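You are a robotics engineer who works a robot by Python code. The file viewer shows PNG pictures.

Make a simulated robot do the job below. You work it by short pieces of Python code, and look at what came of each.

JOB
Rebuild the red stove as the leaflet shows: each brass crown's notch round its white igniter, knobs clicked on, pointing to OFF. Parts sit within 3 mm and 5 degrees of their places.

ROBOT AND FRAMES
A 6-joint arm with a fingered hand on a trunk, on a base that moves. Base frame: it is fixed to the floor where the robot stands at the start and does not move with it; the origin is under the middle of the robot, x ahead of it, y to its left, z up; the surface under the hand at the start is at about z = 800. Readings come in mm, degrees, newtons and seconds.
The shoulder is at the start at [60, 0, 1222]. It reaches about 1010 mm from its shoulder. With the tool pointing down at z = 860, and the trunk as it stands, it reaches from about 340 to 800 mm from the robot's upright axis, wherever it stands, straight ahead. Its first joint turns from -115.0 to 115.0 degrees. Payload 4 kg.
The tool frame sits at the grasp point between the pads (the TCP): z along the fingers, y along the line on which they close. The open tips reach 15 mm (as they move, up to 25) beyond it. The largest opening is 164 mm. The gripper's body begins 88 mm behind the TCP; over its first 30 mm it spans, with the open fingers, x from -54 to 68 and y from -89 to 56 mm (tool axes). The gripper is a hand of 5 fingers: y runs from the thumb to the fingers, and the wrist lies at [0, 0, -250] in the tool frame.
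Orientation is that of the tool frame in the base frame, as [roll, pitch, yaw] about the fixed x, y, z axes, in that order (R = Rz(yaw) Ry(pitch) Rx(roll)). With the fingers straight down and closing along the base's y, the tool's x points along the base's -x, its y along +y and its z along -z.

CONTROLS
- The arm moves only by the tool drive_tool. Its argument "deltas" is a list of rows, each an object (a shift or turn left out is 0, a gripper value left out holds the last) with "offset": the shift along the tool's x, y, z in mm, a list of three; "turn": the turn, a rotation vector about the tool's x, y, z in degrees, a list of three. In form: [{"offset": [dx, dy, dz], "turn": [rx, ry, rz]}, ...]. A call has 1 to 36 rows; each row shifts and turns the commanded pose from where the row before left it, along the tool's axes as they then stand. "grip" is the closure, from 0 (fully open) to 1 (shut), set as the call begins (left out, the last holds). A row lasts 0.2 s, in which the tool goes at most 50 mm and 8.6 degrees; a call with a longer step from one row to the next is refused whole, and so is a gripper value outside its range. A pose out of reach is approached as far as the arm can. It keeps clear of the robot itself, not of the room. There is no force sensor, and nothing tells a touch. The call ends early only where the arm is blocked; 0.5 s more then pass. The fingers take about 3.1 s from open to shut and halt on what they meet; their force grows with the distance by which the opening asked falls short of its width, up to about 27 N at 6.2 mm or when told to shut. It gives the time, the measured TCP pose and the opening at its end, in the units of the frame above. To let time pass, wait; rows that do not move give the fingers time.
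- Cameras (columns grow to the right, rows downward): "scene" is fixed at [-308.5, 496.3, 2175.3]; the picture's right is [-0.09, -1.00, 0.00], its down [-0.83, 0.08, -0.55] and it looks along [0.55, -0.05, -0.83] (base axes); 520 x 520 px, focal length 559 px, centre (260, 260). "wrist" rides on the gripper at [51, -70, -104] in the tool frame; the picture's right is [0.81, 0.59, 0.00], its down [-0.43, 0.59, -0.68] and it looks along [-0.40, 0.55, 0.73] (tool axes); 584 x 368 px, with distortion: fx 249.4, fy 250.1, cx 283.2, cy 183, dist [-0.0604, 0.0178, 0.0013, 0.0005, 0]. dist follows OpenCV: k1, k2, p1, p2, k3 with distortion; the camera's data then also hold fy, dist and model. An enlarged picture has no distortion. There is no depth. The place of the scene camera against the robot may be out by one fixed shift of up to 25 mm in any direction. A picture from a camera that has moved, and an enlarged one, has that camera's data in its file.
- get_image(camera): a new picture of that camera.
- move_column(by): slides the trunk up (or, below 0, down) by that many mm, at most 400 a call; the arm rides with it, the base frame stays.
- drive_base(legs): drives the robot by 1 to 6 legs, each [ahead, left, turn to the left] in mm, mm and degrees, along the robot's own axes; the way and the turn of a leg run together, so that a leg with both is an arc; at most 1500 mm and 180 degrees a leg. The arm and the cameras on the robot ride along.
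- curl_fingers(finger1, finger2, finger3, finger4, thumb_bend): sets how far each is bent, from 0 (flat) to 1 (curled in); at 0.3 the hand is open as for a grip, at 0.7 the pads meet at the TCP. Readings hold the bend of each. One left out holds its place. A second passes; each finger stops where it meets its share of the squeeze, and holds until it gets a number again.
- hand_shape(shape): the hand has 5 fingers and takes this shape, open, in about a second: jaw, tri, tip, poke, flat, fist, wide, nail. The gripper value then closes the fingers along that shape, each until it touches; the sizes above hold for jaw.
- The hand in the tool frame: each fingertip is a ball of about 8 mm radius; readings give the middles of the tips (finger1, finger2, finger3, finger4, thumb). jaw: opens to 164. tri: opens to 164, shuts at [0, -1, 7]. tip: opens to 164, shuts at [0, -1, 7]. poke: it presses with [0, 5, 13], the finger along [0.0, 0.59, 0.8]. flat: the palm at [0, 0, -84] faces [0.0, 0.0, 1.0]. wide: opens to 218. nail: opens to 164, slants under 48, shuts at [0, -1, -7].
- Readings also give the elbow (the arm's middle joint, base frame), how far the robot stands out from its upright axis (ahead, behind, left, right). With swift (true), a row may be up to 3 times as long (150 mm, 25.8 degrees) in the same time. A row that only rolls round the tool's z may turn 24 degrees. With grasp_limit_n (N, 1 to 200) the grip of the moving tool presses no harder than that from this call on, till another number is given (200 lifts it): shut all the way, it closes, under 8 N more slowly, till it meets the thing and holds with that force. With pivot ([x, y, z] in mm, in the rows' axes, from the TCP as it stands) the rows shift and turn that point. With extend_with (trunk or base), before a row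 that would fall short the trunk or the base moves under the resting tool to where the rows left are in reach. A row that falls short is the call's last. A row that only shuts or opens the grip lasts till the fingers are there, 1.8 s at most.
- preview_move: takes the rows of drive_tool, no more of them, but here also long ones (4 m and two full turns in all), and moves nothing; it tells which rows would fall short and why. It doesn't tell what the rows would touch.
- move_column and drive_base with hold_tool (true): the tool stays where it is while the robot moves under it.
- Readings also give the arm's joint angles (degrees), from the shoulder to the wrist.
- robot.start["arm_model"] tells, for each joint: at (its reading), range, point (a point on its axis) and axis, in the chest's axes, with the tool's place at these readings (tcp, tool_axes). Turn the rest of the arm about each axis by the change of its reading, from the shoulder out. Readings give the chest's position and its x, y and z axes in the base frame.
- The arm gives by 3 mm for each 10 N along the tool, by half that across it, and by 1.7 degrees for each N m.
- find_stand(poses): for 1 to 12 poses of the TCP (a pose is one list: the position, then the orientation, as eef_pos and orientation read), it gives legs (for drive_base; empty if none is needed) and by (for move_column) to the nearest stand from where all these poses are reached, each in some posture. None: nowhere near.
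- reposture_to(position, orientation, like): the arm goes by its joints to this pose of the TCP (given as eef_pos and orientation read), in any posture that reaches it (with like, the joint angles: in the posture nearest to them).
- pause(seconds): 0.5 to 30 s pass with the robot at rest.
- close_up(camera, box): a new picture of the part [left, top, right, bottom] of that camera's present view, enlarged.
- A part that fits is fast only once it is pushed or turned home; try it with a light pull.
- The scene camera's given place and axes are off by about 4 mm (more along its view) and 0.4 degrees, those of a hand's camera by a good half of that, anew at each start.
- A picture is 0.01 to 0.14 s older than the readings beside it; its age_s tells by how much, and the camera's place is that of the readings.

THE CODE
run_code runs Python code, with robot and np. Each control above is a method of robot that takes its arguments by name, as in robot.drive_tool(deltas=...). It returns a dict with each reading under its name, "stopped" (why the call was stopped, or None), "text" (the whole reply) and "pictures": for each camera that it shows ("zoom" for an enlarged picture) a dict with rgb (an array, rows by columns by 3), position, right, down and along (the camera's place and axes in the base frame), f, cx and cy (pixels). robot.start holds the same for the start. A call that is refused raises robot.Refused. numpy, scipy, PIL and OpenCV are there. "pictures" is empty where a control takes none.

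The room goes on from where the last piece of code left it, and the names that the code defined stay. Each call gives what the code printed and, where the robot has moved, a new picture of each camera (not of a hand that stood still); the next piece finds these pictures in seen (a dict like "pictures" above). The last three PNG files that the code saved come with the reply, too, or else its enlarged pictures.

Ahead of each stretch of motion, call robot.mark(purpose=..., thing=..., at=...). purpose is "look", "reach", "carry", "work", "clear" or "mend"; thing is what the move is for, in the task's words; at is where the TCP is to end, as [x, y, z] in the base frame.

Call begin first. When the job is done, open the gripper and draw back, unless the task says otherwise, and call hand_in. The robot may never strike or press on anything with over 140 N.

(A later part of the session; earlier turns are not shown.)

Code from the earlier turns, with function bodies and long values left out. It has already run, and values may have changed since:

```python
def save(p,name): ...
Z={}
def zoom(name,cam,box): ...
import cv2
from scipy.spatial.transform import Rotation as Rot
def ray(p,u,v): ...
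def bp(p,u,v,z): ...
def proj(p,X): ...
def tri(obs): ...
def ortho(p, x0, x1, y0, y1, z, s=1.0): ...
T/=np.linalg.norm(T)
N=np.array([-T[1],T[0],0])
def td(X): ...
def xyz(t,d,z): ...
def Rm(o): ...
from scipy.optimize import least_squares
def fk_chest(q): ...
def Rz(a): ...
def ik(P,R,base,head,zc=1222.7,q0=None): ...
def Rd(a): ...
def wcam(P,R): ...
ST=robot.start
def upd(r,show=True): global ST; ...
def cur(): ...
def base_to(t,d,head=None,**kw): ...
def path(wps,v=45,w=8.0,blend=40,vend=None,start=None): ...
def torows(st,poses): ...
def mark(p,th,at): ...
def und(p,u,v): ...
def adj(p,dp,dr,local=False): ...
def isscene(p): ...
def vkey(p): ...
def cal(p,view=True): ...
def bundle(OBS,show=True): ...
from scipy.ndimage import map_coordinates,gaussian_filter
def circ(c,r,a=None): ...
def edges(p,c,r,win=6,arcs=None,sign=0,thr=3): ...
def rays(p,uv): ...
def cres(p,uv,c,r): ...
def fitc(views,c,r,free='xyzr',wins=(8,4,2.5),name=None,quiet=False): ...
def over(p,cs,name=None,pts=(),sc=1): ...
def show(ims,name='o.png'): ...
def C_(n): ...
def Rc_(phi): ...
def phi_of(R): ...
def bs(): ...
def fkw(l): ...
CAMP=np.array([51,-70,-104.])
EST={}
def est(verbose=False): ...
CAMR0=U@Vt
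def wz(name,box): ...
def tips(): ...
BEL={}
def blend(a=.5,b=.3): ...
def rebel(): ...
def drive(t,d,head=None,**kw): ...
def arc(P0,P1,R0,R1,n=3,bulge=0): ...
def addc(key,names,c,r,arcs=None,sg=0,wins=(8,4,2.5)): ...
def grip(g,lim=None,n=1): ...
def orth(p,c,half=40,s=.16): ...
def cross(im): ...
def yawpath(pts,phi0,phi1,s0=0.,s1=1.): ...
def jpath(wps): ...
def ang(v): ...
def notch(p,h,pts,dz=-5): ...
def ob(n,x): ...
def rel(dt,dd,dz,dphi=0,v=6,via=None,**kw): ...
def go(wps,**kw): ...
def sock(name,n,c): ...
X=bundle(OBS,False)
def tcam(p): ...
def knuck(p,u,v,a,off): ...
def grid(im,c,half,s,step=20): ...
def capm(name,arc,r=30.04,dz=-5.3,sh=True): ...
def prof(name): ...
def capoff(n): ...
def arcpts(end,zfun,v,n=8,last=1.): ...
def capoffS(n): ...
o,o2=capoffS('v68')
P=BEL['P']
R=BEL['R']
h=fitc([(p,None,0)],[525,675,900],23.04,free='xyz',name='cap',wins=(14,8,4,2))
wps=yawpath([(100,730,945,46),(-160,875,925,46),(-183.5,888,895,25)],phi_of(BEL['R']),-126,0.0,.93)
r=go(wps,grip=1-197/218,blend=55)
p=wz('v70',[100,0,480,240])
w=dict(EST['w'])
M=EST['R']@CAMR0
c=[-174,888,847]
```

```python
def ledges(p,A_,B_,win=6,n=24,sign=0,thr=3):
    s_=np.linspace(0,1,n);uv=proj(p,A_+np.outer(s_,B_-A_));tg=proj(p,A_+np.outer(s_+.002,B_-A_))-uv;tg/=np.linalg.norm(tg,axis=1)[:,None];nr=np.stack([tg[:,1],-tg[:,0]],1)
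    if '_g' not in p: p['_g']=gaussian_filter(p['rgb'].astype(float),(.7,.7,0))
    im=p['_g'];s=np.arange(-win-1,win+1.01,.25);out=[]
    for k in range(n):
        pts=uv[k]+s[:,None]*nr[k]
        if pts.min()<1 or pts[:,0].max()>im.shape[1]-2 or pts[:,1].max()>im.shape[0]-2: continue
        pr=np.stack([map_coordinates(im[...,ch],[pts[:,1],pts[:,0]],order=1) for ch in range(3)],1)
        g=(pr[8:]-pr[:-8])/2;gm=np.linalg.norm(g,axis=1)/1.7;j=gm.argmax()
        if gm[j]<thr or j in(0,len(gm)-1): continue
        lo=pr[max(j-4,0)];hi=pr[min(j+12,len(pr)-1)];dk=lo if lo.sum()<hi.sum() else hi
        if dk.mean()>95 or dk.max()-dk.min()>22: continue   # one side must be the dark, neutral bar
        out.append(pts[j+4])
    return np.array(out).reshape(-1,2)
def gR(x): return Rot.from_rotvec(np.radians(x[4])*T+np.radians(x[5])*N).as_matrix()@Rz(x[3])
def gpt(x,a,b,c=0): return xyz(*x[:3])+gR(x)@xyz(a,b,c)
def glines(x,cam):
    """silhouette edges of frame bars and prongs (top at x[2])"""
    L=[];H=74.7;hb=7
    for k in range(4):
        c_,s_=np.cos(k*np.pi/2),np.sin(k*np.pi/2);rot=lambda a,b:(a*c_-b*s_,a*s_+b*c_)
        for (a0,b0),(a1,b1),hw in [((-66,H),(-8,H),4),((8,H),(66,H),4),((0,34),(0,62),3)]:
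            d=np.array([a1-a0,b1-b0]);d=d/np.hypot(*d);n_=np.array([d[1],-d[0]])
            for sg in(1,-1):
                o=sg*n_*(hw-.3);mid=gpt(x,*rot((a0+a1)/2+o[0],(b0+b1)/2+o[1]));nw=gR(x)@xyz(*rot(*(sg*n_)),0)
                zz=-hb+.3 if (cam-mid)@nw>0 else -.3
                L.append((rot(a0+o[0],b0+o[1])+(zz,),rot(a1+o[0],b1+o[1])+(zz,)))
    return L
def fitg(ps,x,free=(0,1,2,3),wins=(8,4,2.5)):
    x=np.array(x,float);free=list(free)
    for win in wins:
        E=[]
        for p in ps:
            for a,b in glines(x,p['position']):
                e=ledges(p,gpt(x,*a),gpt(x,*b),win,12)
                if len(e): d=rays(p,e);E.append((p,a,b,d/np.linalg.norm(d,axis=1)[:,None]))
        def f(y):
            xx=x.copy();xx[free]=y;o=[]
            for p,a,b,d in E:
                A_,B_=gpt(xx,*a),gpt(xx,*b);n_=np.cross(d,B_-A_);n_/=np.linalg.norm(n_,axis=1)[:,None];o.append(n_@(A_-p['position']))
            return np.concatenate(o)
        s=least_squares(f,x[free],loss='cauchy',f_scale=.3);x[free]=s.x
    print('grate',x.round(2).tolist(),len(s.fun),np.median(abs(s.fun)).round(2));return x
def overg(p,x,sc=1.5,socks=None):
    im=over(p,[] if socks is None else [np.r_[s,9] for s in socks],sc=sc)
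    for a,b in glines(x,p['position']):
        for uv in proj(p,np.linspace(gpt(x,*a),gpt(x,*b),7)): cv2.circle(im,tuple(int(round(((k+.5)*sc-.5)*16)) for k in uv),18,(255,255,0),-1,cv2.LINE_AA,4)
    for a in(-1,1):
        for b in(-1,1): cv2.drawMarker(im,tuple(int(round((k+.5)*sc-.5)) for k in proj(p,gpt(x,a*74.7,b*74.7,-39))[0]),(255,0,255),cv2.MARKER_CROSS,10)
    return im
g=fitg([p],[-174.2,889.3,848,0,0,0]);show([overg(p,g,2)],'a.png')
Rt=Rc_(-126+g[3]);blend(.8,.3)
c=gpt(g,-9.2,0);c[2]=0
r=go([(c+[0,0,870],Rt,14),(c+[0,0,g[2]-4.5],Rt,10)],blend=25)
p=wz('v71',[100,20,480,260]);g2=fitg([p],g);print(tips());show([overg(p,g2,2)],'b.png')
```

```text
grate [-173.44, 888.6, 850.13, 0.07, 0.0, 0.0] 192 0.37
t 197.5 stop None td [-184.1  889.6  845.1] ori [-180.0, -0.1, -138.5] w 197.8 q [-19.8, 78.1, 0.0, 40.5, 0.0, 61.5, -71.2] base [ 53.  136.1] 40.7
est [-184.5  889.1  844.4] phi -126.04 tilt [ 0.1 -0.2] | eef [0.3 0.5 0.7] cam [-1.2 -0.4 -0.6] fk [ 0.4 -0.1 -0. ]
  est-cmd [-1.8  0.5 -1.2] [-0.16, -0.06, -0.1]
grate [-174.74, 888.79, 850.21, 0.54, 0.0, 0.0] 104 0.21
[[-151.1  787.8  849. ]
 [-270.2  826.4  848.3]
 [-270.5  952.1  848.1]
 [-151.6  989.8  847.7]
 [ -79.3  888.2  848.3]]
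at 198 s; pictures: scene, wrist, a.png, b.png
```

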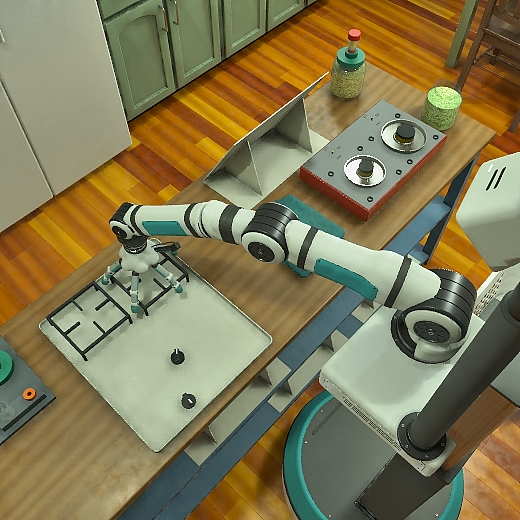

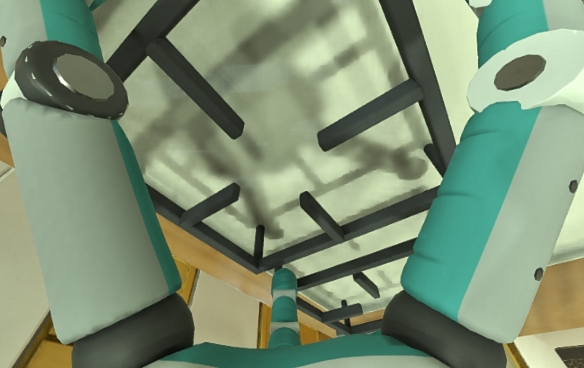

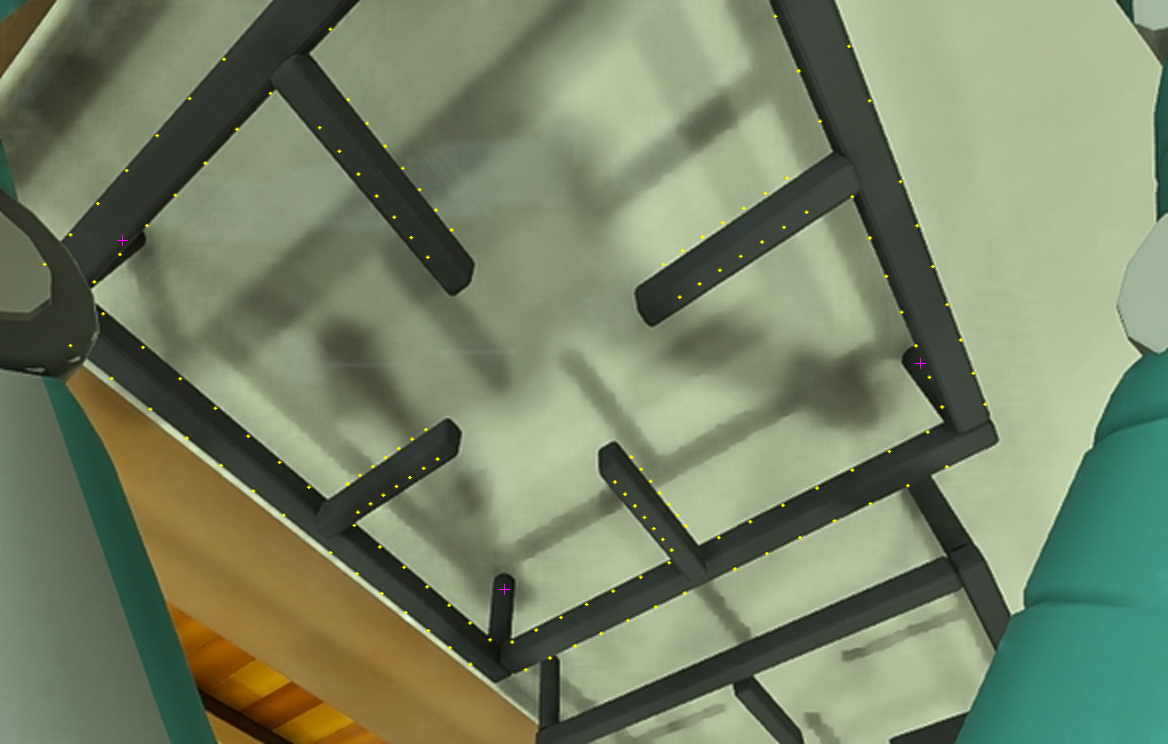

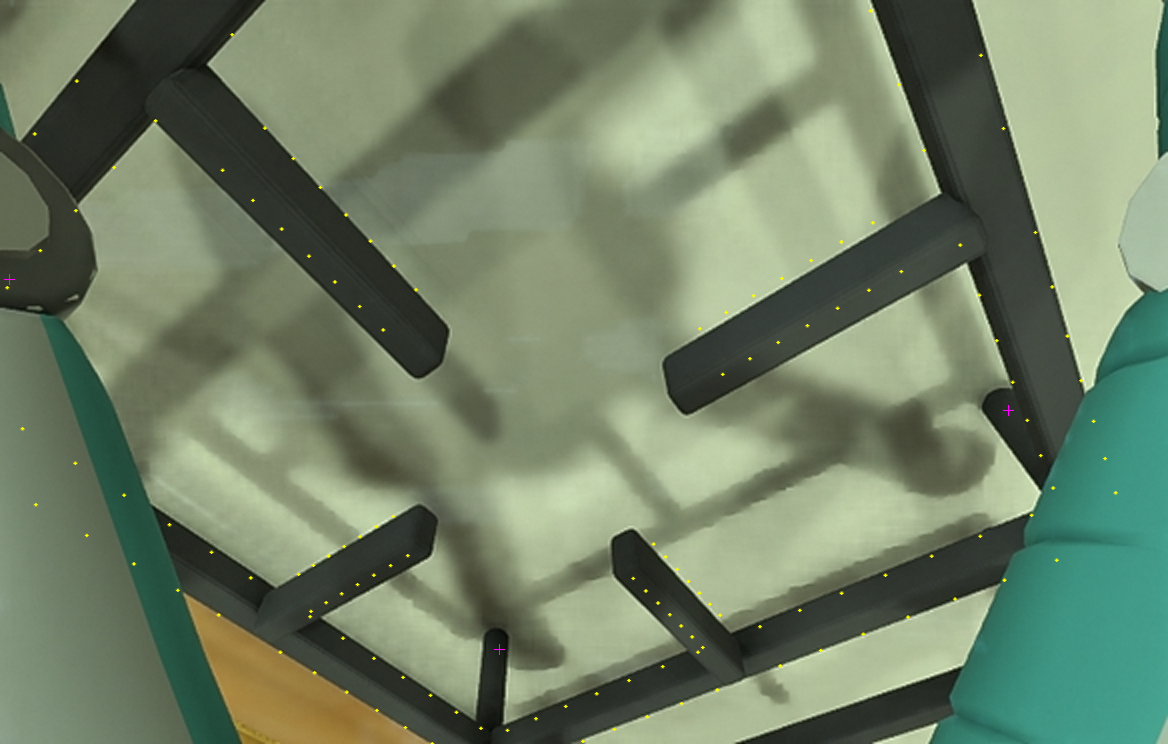

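```python
GS=np.array([75,4,8,3,2.5,-5.5])  # H, bar half width, bar height, prong half width, prong top, prong bottom
def glines(x,cam,S=None):
    H,bw,hb,pw,pt,pb=GS if S is None else S;L=[]
    for k in range(4):
        c_,s_=np.cos(k*np.pi/2),np.sin(k*np.pi/2);rot=lambda a,b:(a*c_-b*s_,a*s_+b*c_)
        for (a0,b0),(a1,b1),hw,zt,zb in [((-62,H),(-10,H),bw,0,-hb),((10,H),(62,H),bw,0,-hb),((0,34),(0,60),pw,pt,pb)]:
            d=np.array([a1-a0,b1-b0]);d=d/np.hypot(*d);n_=np.array([d[1],-d[0]])
            for sg in(1,-1):
                o=sg*n_*(hw-.3);mid=gpt(x,*rot((a0+a1)/2+o[0],(b0+b1)/2+o[1]));nw=gR(x)@xyz(*rot(*(sg*n_)),0)
                zz=zb+.3 if (cam-mid)@nw>0 else zt-.3
                L.append((rot(a0+o[0],b0+o[1])+(zz,),rot(a1+o[0],b1+o[1])+(zz,)))
    return L
def fitshape(ps,x,wins=(8,5,3,2)):
    global GS
    y=np.r_[GS,np.tile(x[:2],len(ps)),x[2],x[3]]
    def xs(y,i): return np.r_[y[6+2*i:8+2*i],y[-2:],0,0]
    for win in wins:
        E=[]
        for i,p in enumerate(ps):
            for j,(a,b) in enumerate(glines(xs(y,i),p['position'],y[:6])):
                e=ledges(p,gpt(xs(y,i),*a),gpt(xs(y,i),*b),win,12)
                if len(e): d=rays(p,e);E.append((i,j,d/np.linalg.norm(d,axis=1)[:,None]))
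        def f(y):
            Ls=[glines(xs(y,i),p['position'],y[:6]) for i,p in enumerate(ps)];o=[]
            for i,j,d in E:
                a,b=Ls[i][j];A_,B_=gpt(xs(y,i),*a),gpt(xs(y,i),*b);n_=np.cross(d,B_-A_);n_/=np.linalg.norm(n_,axis=1)[:,None];o.append(n_@(A_-ps[i]['position']))
            return np.concatenate(o)
        s=least_squares(f,y,loss='cauchy',f_scale=.3);y=s.x
    GS=y[:6];print(y.round(2).tolist(),len(s.fun),np.median(abs(s.fun)).round(2));return [xs(y,i) for i in range(len(ps))]
ps=[C_('v70'),C_('v71'),C_('t_gR')]
xs_=fitshape(ps,np.array([-174.3,889,848,0,0,0]))
show([overg(ps[1],xs_[1],2),overg(ps[2],xs_[2],1.5)],'a.png')
```

```text
[75.04, 4.09, 8.06, 3.05, 5.11, -4.97, -173.59, 888.65, -174.74, 888.67, -174.35, 887.73, 849.68, -0.09] 729 0.01
at 198 s; pictures: a.png
```

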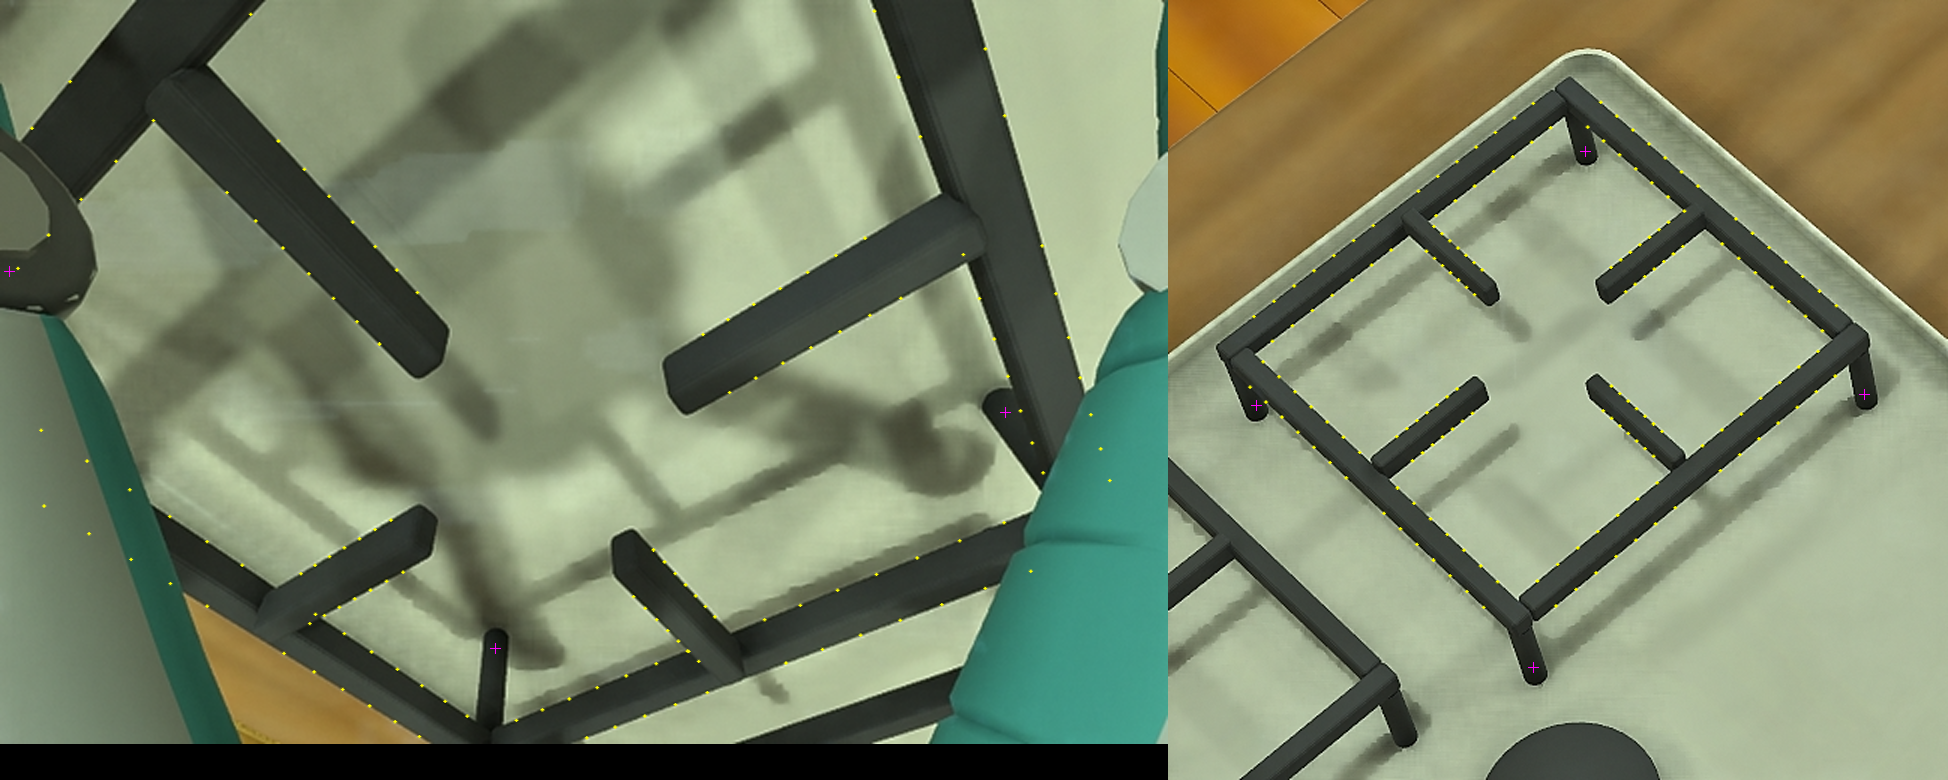

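```python
grip(1-140/218,22);print(tips())
p=wz('v72',[100,20,480,260]);g=fitg([p],xs_[1],free=(0,1,2,3,4,5));print(g[:3]-td(EST['P']))
mark('carry','first grate',xyz(515,674,906))
r=rel(0,-2,30,v=9);print(r['fingertips'])
p=wz('v73',[100,20,480,260]);g=fitg([p],g+[0,-2,30,0,0,0],free=(0,1,2,3,4,5),wins=(12,8,4,2.5));print(g[:3]-td(EST['P']))
zoom('m73','scene',[90,215,205,330])
show([overg(p,g,2),overg(C_('m73'),g,1.5)],'a.png')
```

```text
t 198.8 stop None td [-184.4  889.7  845.1] ori [179.8, -0.2, -138.4] w 166.1 q [-19.8, 78.1, 0.0, 40.5, 0.2, 61.4, -71.3] base [ 53.  136.1] 40.7
[0.3, 0.3, 0.3, 0.31, 0.23] [[84.5, -26.9, 5.5], [50.9, 75.1, 4.7], [-50.7, 74.2, 5.7], [-84.1, -27.0, 6.1], [-0.3, -95.0, 3.7]]
est [-185.   889.1  844.5] phi -125.94 tilt [-0.1 -0.2] | eef [0.7 0.6 0.6] cam [-0.3 -0.5 -0.7] fk [-0.2 -0.   0. ]
[[-158.1  804.6  839.1]
 [-260.1  838.1  840.1]
 [-259.3  939.7  838.8]
 [-158.1  973.2  838. ]
 [ -90.   889.5  840.5]]
grate [-174.61, 888.53, 849.29, -0.05, -0.02, 0.0] 167 0.05
[10.4 -0.6  4.8]
t 200.1 stop None td [-183.4  886.   874.7] ori [180.0, -0.2, -138.1] w 159.8 q [-19.8, 73.3, 0.0, 45.1, 0.2, 61.6, -71.7] base [ 53.1 136. ] 40.7
est [-184.   885.7  874.7] phi -125.6 tilt [-0.1 -0.2] | eef [ 0.6  0.2 -0. ] cam [-0.9 -0.8 -0.3] fk [0.1 0.3 0.2]
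  est-cmd [-1.3 -0.9 -0.9] [-0.22, 0.08, 0.33]
[[85.0, -27.7, 5.9], [49.6, 72.9, 6.4], [-49.5, 72.1, 6.1], [-83.8, -27.8, 6.0], [0.4, -96.7, 3.0]]
grate [-171.83, 885.38, 878.88, 0.11, -0.29, -0.06] 157 0.01
[12.1 -0.4  4.1]
at 200 s; pictures: scene, wrist, a.png
```

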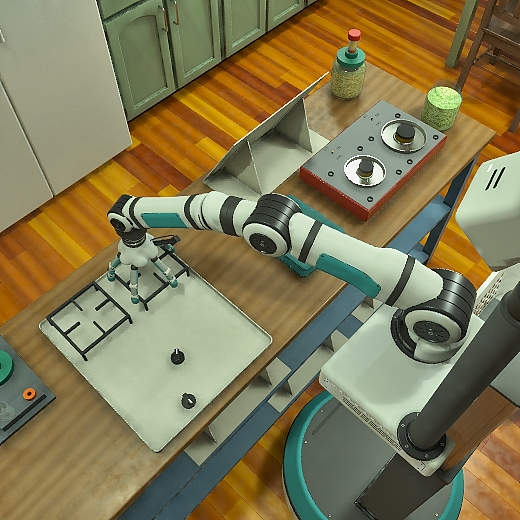

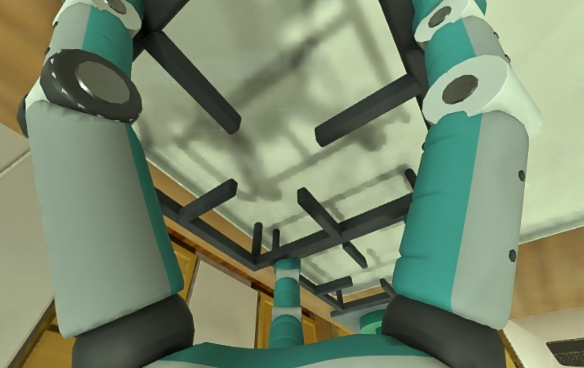

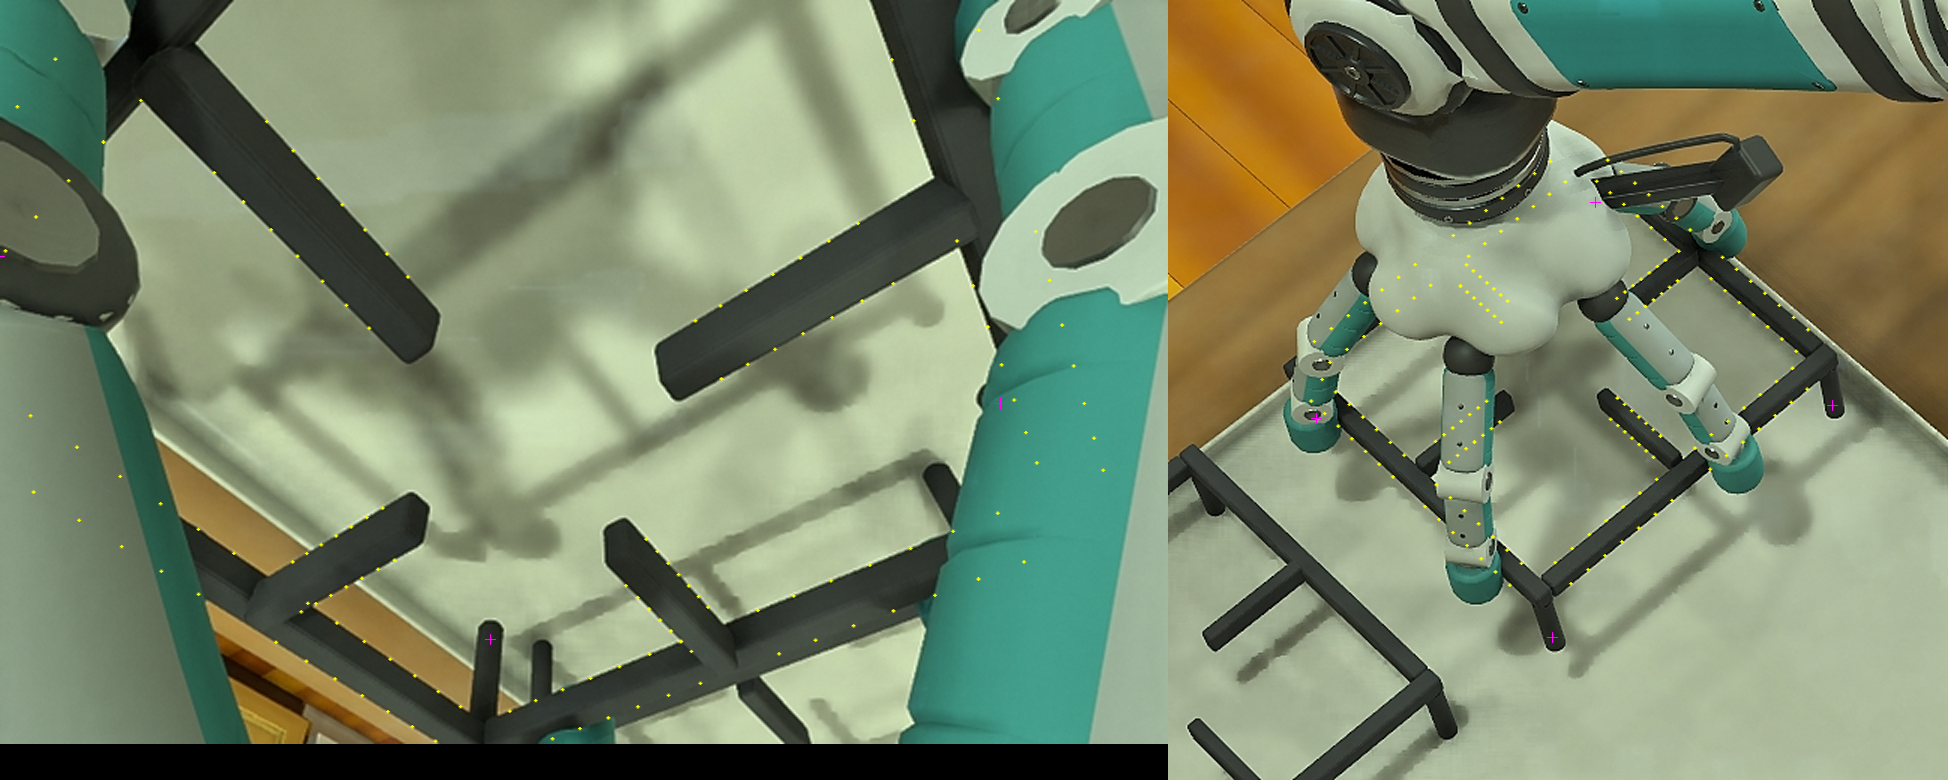

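```python
import inspect
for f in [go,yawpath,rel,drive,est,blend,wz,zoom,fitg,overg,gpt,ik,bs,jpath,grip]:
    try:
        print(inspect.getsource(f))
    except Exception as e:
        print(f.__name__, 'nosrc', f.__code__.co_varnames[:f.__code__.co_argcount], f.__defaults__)
print({k:v for k,v in ST.items() if k not in('pictures','text')})
est(True)
p=robot.get_image(camera='scene')
from PIL import Image
Image.fromarray(p['pictures']['scene']['rgb']).resize((1040,1040),Image.LANCZOS).save('sc.png')
p=robot.get_image(camera='wrist')
Image.fromarray(p['pictures']['wrist']['rgb']).resize((1168,736),Image.LANCZOS).save('wr.png')
```

```text
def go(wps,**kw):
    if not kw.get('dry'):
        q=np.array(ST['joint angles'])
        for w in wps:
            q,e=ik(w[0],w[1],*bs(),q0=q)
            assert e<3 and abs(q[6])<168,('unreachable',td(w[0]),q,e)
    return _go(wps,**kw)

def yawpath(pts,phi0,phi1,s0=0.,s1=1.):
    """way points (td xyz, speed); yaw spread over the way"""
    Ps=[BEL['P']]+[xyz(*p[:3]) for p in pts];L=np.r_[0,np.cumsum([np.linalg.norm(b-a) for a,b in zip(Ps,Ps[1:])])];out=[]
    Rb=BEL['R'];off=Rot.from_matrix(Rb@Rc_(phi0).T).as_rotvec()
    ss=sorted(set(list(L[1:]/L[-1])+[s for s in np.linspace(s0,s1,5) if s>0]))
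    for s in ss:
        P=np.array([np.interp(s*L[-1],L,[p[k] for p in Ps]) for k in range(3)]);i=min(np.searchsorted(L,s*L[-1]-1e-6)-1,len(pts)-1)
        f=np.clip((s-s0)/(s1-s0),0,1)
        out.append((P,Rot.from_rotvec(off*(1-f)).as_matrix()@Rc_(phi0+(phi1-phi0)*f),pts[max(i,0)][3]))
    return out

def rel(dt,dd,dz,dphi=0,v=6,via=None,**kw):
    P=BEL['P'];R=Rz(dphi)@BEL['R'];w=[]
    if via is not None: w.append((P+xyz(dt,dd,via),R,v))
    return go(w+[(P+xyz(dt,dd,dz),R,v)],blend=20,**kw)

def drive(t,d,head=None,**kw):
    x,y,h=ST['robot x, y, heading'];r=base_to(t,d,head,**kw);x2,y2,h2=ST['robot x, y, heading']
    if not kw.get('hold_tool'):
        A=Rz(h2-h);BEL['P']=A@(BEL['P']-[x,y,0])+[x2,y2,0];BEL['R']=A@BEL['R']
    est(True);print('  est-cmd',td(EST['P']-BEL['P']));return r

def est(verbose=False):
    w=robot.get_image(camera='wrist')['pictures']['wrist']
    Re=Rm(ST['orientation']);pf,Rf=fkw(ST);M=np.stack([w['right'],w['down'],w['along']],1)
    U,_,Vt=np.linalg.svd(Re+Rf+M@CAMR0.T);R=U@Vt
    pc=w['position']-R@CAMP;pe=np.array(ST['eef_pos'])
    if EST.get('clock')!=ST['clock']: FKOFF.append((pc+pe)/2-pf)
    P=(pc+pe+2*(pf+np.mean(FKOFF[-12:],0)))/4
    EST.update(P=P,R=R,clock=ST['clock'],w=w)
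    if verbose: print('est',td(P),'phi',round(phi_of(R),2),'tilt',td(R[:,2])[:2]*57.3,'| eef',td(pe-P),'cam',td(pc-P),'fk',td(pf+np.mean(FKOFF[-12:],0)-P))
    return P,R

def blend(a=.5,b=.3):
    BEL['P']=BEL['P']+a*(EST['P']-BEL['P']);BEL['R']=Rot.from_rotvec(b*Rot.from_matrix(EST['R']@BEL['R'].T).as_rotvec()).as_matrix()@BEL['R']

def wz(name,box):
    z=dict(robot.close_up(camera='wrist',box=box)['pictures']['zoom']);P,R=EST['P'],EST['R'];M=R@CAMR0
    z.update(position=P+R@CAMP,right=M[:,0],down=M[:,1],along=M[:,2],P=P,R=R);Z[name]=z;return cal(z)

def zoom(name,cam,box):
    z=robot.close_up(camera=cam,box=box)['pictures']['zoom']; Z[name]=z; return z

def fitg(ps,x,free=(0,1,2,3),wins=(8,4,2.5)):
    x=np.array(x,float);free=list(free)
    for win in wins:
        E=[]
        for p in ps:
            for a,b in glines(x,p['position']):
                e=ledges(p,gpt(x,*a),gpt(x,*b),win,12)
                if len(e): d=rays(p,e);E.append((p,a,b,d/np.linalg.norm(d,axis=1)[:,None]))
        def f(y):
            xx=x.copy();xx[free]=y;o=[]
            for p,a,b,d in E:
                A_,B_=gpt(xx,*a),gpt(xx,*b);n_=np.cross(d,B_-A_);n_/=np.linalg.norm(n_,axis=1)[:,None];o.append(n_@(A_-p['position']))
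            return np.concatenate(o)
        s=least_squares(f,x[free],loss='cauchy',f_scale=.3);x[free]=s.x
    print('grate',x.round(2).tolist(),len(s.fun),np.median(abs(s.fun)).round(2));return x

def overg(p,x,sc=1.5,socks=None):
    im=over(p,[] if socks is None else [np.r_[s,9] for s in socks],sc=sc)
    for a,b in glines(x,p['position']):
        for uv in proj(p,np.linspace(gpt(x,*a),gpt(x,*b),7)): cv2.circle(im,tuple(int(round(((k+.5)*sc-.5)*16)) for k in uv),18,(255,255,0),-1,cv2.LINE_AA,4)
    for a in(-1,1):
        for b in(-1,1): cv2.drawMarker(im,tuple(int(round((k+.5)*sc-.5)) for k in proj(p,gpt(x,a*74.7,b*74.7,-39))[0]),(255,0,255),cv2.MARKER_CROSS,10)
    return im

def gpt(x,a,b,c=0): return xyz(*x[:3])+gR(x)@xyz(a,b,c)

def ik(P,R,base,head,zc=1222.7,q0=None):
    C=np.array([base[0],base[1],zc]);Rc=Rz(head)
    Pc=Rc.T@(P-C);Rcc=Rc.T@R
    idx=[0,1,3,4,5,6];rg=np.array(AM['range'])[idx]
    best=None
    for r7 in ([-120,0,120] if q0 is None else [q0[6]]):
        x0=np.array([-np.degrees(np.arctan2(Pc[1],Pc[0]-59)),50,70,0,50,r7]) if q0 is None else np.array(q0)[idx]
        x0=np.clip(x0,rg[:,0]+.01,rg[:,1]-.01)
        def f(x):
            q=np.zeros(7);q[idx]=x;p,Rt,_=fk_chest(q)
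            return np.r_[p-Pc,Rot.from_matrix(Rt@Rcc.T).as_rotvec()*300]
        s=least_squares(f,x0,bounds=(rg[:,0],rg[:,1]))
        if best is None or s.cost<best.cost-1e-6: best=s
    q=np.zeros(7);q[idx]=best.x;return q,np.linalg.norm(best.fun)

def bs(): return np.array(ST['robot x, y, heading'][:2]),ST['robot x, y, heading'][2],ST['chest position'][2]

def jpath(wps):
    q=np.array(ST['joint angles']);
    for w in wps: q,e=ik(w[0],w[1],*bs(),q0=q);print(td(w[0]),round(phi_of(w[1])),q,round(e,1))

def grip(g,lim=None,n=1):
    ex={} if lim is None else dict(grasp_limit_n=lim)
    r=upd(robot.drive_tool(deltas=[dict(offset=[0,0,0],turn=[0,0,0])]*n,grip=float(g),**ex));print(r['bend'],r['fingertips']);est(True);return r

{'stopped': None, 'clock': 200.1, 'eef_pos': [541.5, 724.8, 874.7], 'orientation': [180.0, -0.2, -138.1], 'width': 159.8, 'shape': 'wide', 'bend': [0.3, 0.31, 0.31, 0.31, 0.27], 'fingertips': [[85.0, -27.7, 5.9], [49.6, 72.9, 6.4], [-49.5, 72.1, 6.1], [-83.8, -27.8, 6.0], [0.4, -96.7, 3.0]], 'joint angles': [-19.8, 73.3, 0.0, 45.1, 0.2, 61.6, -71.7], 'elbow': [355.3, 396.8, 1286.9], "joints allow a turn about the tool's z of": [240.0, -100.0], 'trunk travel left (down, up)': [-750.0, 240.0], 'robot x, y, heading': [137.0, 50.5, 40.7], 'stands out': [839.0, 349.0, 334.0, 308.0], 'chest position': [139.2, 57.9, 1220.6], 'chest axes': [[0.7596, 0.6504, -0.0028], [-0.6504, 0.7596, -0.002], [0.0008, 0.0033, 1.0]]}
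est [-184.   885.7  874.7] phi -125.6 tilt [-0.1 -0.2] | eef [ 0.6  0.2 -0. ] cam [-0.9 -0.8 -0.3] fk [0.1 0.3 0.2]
at 200 s; pictures: sc.png, wr.png
```

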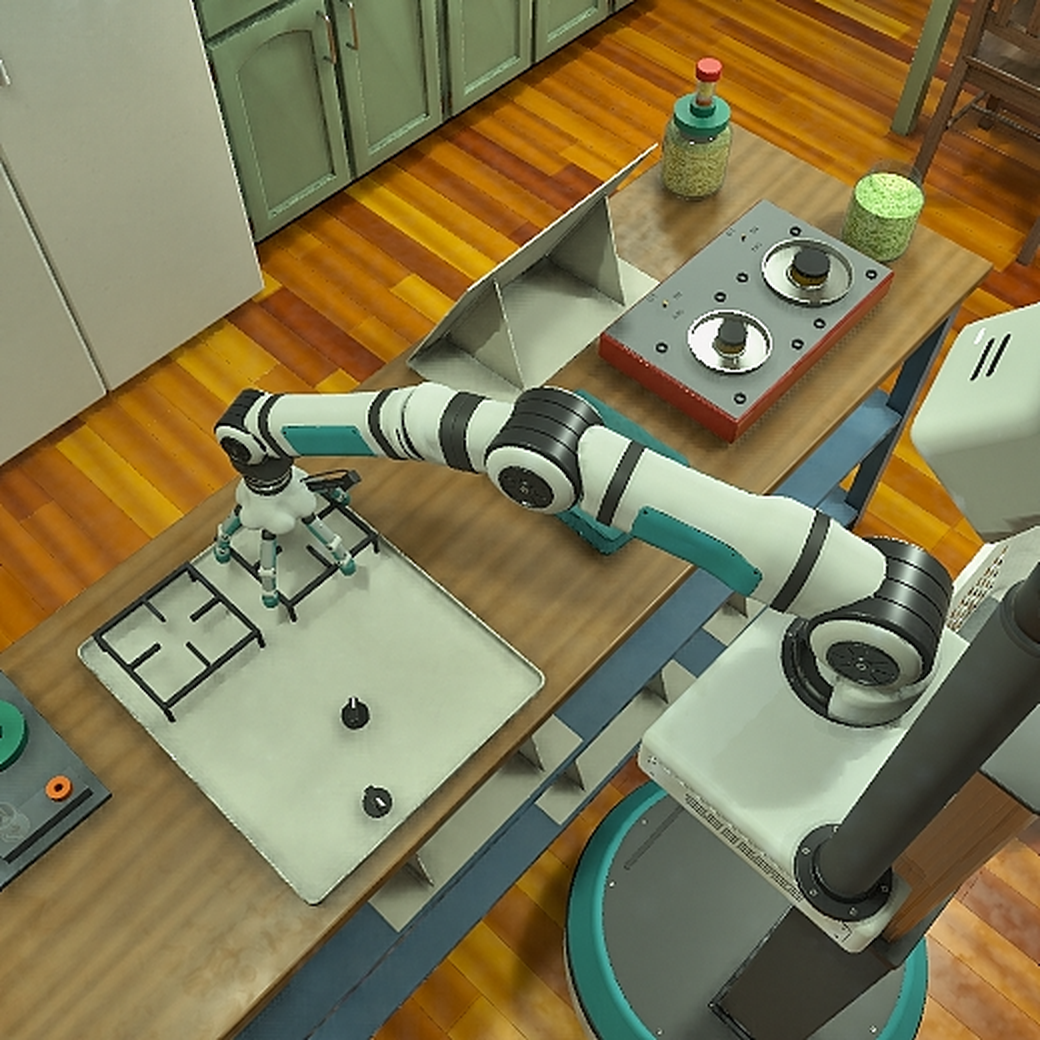

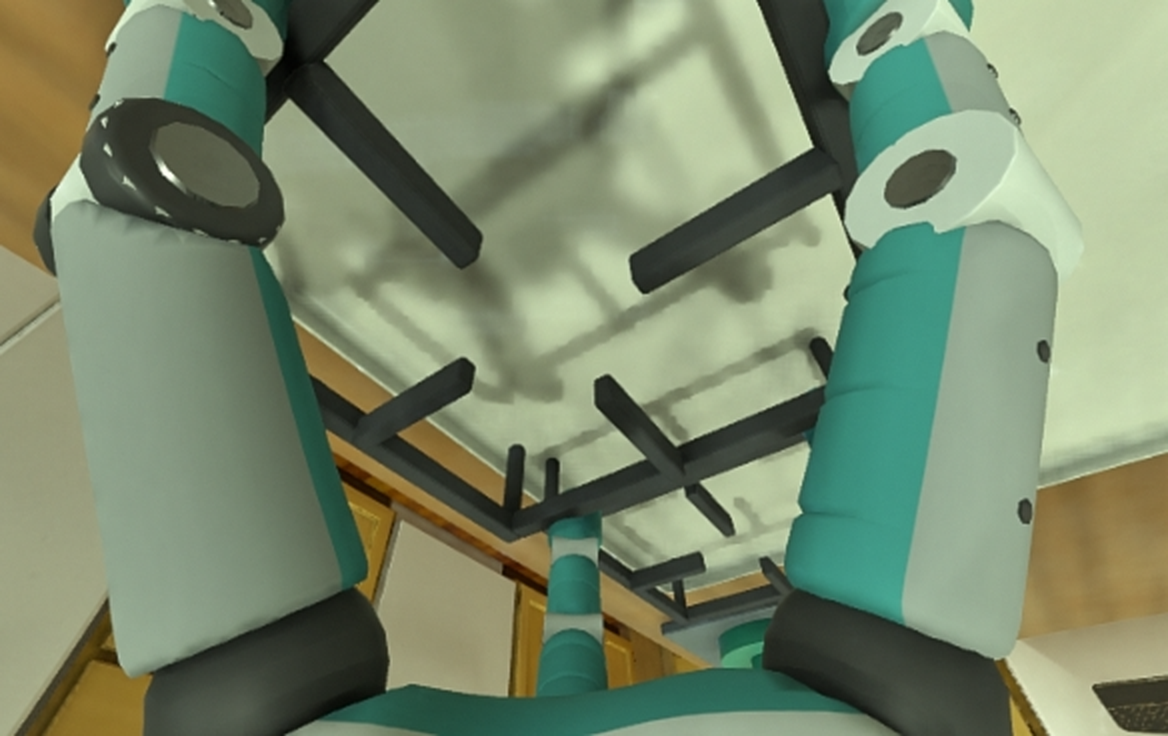

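```python
w=yawpath([(-170,870,915,14),(-90,800,950,26),(120,700,962,30),(400,674,960,28),(505,674.4,957,16),(512.5,674.4,945,8),(512.5,674.4,922,8)],-125.6,-124.9,0.1,.9)
jpath(w)
mark('carry','first grate',xyz(512.5,674.4,907))
r=go(w,blend=40)
est(True);print(td(EST['P']-BEL['P']),r['fingertips'])
z=wz('g1h',[100,20,480,260])
```

```text
[-170.  870.  915.] -126 [-19.3  66.7   0.   52.2  -0.1  61.2 -71.5] 0.0
[-143.7  847.   926.5] -126 [-17.9  59.5   0.   64.   -0.1  56.5 -73. ] 0.0
[-90. 800. 950.] -126 [-14.4  47.9   0.   82.1  -0.1  50.1 -76.6] 0.0
[-11.2 762.5 954.5] -126 [ -7.6  40.7   0.   94.6  -0.1  44.9 -83.5] 0.0
[120. 700. 962.] -125 [  6.4  32.4   0.  108.   -0.2  39.7 -97.7] 0.0
[136.9 698.4 961.9] -125 [  8.3  32.5   0.  107.9  -0.2  39.7 -99.6] 0.0
[298.8 683.4 960.7] -125 [  25.6   36.8    0.   100.4   -0.2   42.9 -117.1] 0.0
[400. 674. 960.] -125 [  34.8   42.4    0.    90.3   -0.1   47.3 -126.6] 0.0
[460.9 674.2 958.3] -125 [  39.3   47.7    0.    80.8   -0.1   51.5 -131.2] 0.0
[505.  674.4 957. ] -125 [  42.3   52.3    0.    72.5   -0.1   55.2 -134.1] 0.0
[512.5 674.4 945. ] -125 [  42.7   54.3    0.    70.8   -0.1   54.9 -134.6] 0.0
[512.5 674.4 922. ] -125 [  42.8   56.5    0.    70.4   -0.1   53.1 -134.6] 0.0
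t 208.0 stop None td [515.4 676.8 930.5] ori [179.9, 0.0, -137.0] w 159.8 q [43.2, 55.6, 0.0, 70.5, 0.1, 53.8, -135.7] base [ 53.  136.1] 40.7
t 209.6 stop None td [511.4 677.3 920.9] ori [179.9, 0.0, -137.0] w 159.8 q [43.0, 56.3, 0.0, 70.8, 0.1, 52.8, -135.5] base [ 53.  136.1] 40.7
est [512.1 676.6 920.3] phi -124.52 tilt [-0.1  0. ] | eef [-0.7  0.7  0.6] cam [ 0.1 -0.5  0.3] fk [ 0.3 -0.1 -0.5]
  est-cmd [-0.4  2.2 -1.7] [0.04, 0.12, 0.38]
est [512.1 676.6 920.3] phi -124.52 tilt [-0.1  0. ] | eef [-0.7  0.7  0.6] cam [ 0.1 -0.5  0.3] fk [ 0.3 -0.1 -0.5]
[-0.4  2.2 -1.7] [[85.0, -27.7, 5.9], [52.7, 73.2, 4.4], [-50.4, 73.1, 6.8], [-83.8, -27.8, 6.0], [-0.2, -96.4, 3.2]]
at 210 s; pictures: scene, wrist, 449_zoom.png
```

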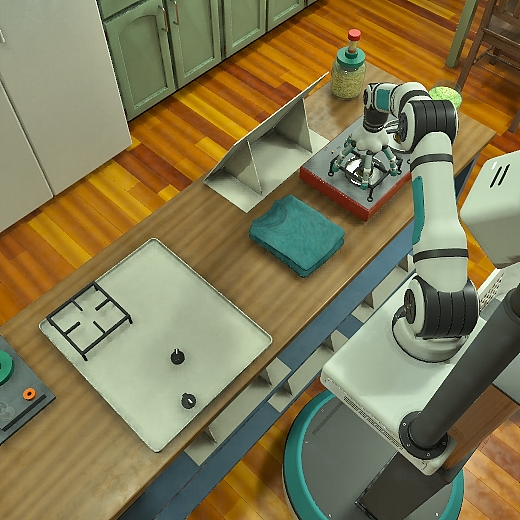

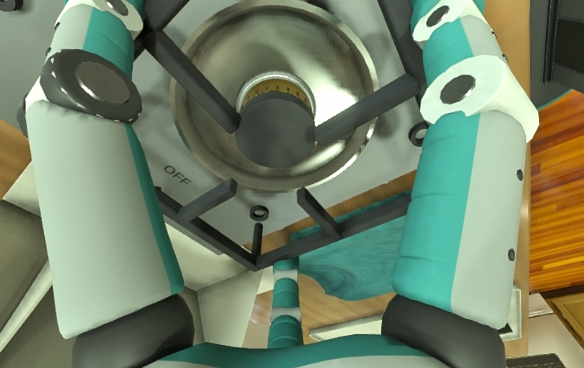

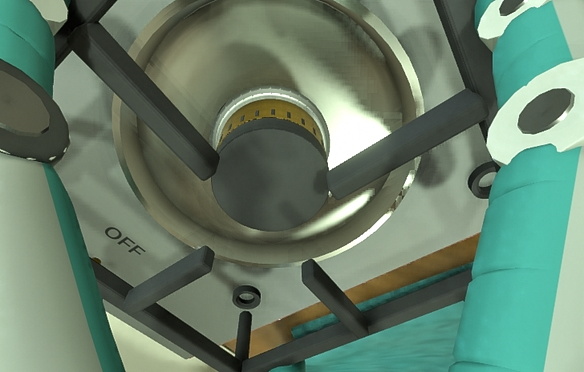

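```python
Pn=td(EST['P'])
g1=fitg([z],[Pn[0]+12.1,Pn[1]-.4,Pn[2]+4.1,1.1,0,0],free=(0,1,2,3))
g1b=fitg([z],g1,free=(0,1,2,3,4,5),wins=(2.5,2))
socks=[X[k] for k in ['so6','soC','soE']]+[xyz(451,598,871)]
print([td(s) for s in socks])
im=overg(z,g1,2,socks)
za=wz('g1a',[230,190,290,250]);zb=wz('g1b',[390,100,450,160])
zs=zoom('g1s','scene',[320,130,410,220])
show([im],'a.png')
show([overg(za,g1,1.5,socks),overg(zb,g1,1.5,socks)],'b.png')
show([overg(C_('g1s'),g1,2,socks)],'c.png')
```

```text
grate [524.51, 676.45, 924.44, 1.12, 0.0, 0.0] 145 0.09
grate [524.35, 676.62, 924.14, 1.28, -0.15, 0.59] 141 0.03
[array([448.8, 748.2, 870.8]), array([599.1, 750.3, 870.8]), array([600.6, 599.9, 871.3]), array([451., 598., 871.])]
at 210 s; pictures: a.png, b.png, c.png
```

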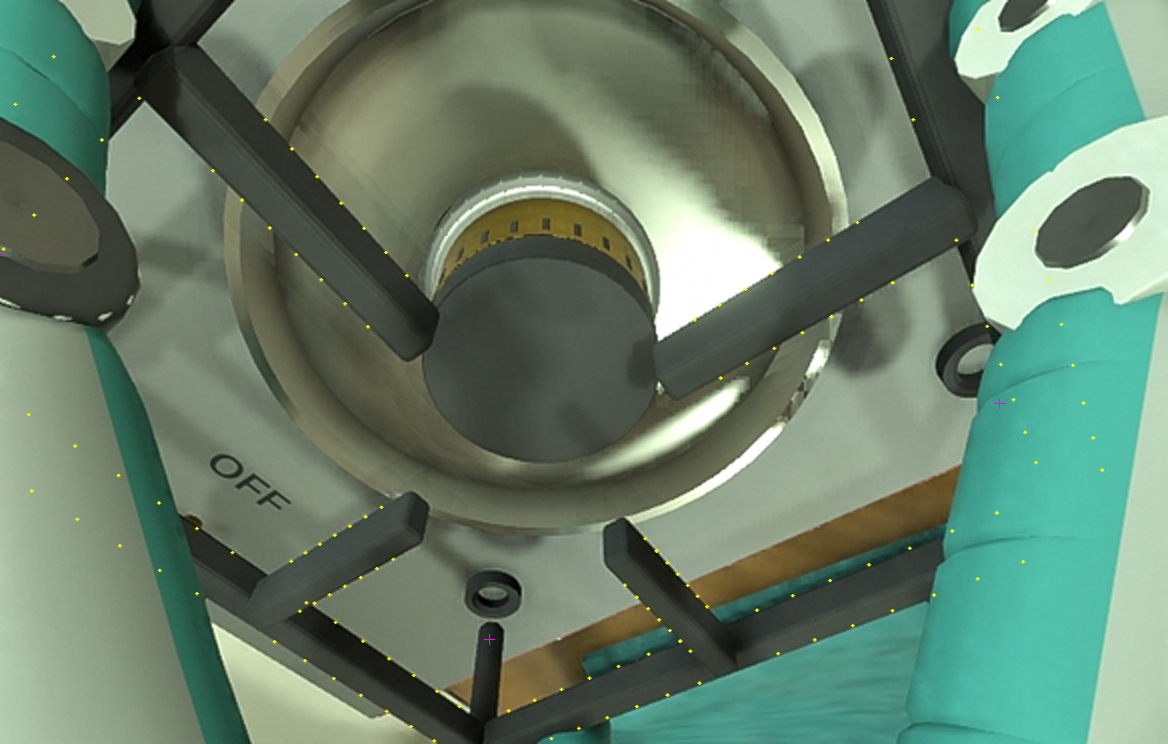

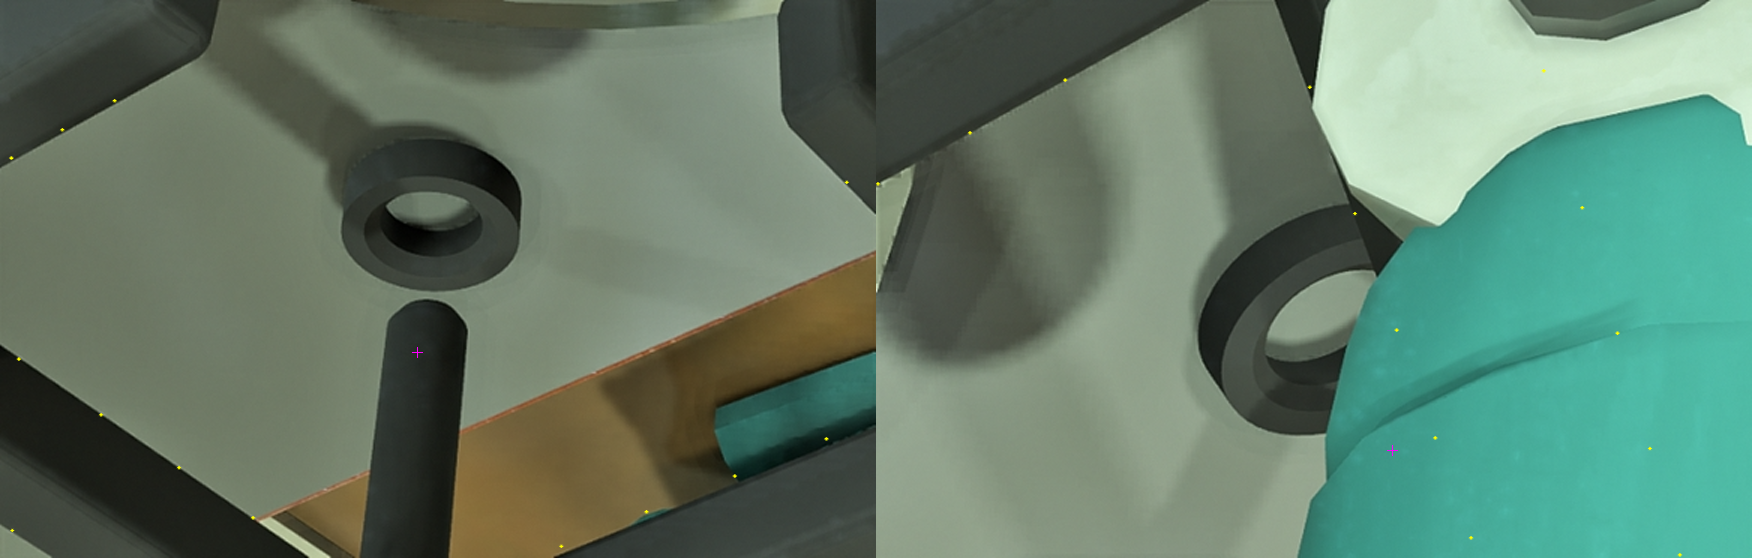

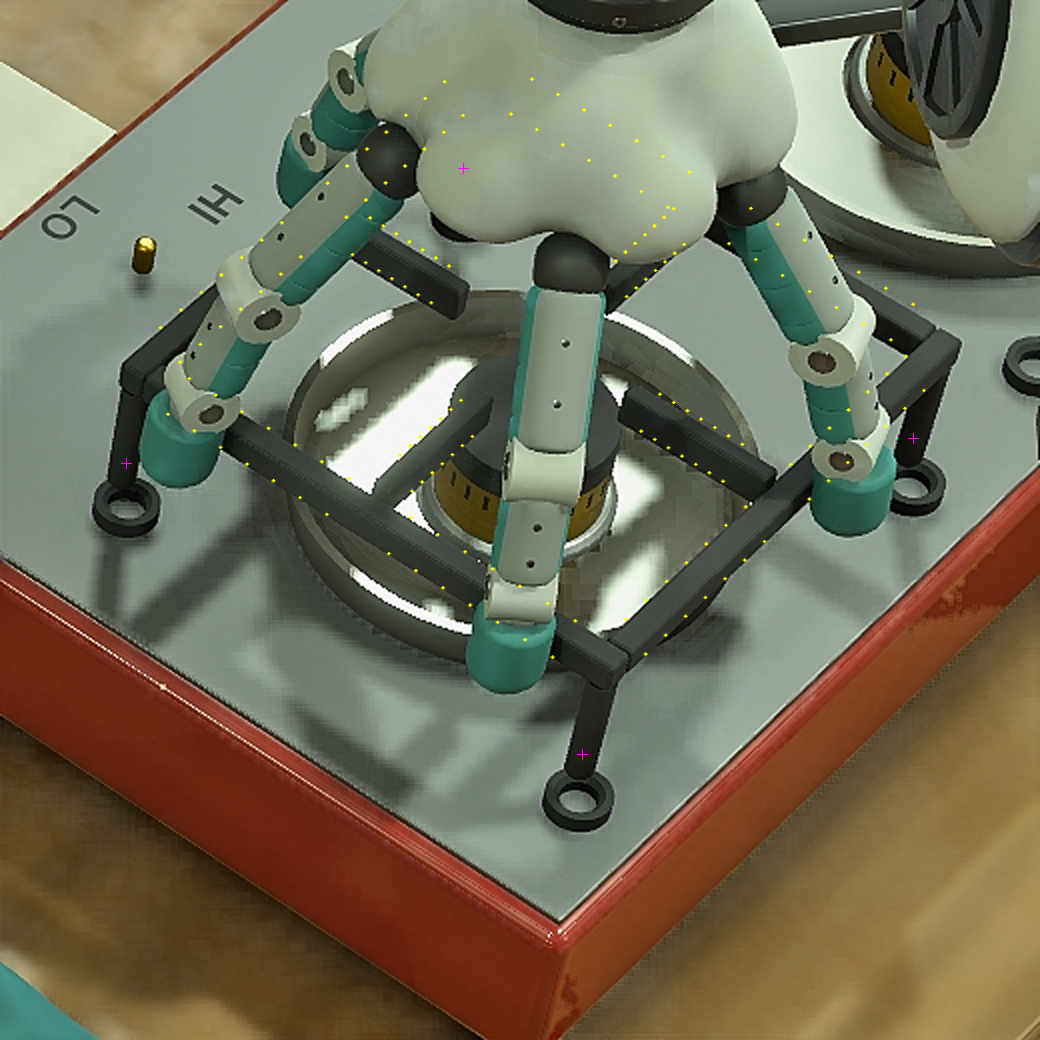

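```python
print('so6',td(bp(za,431.5/1.5,233/1.5,871)))
cs=C_('g1s')
for nm,(u,v) in dict(fl=(126,506),nl=(578,796),nr=(913,483)).items(): print(nm,td(bp(cs,(u+.5)/2-.5,(v+.5)/2-.5,871)))
for a,b in[(-1,1),(-1,-1),(1,-1),(1,1)]: print(a,b,td(gpt(g1,a*75,b*75,-40)),td(gpt(g1b,a*75,b*75,-40)))
S=[td(s) for s in socks]
show([overg(za,g1,1.5,S),overg(zb,g1,1.5,S)],'b.png')
show([overg(z,g1,2,S)],'a.png')
```

```text
so6 [448.6 748.9 871. ]
fl [447.9 747.4 871. ]
nl [450.6 598.1 871. ]
nr [600.6 599.5 871. ]
-1 1 [448.1 750.  884.4] [447.3 749.8 884.7]
-1 -1 [451.  600.  884.4] [450.6 599.9 885.1]
1 -1 [601.  602.9 884.4] [600.6 603.2 883.5]
1 1 [598.  752.9 884.4] [597.2 753.2 883.2]
at 210 s; pictures: b.png, a.png
```

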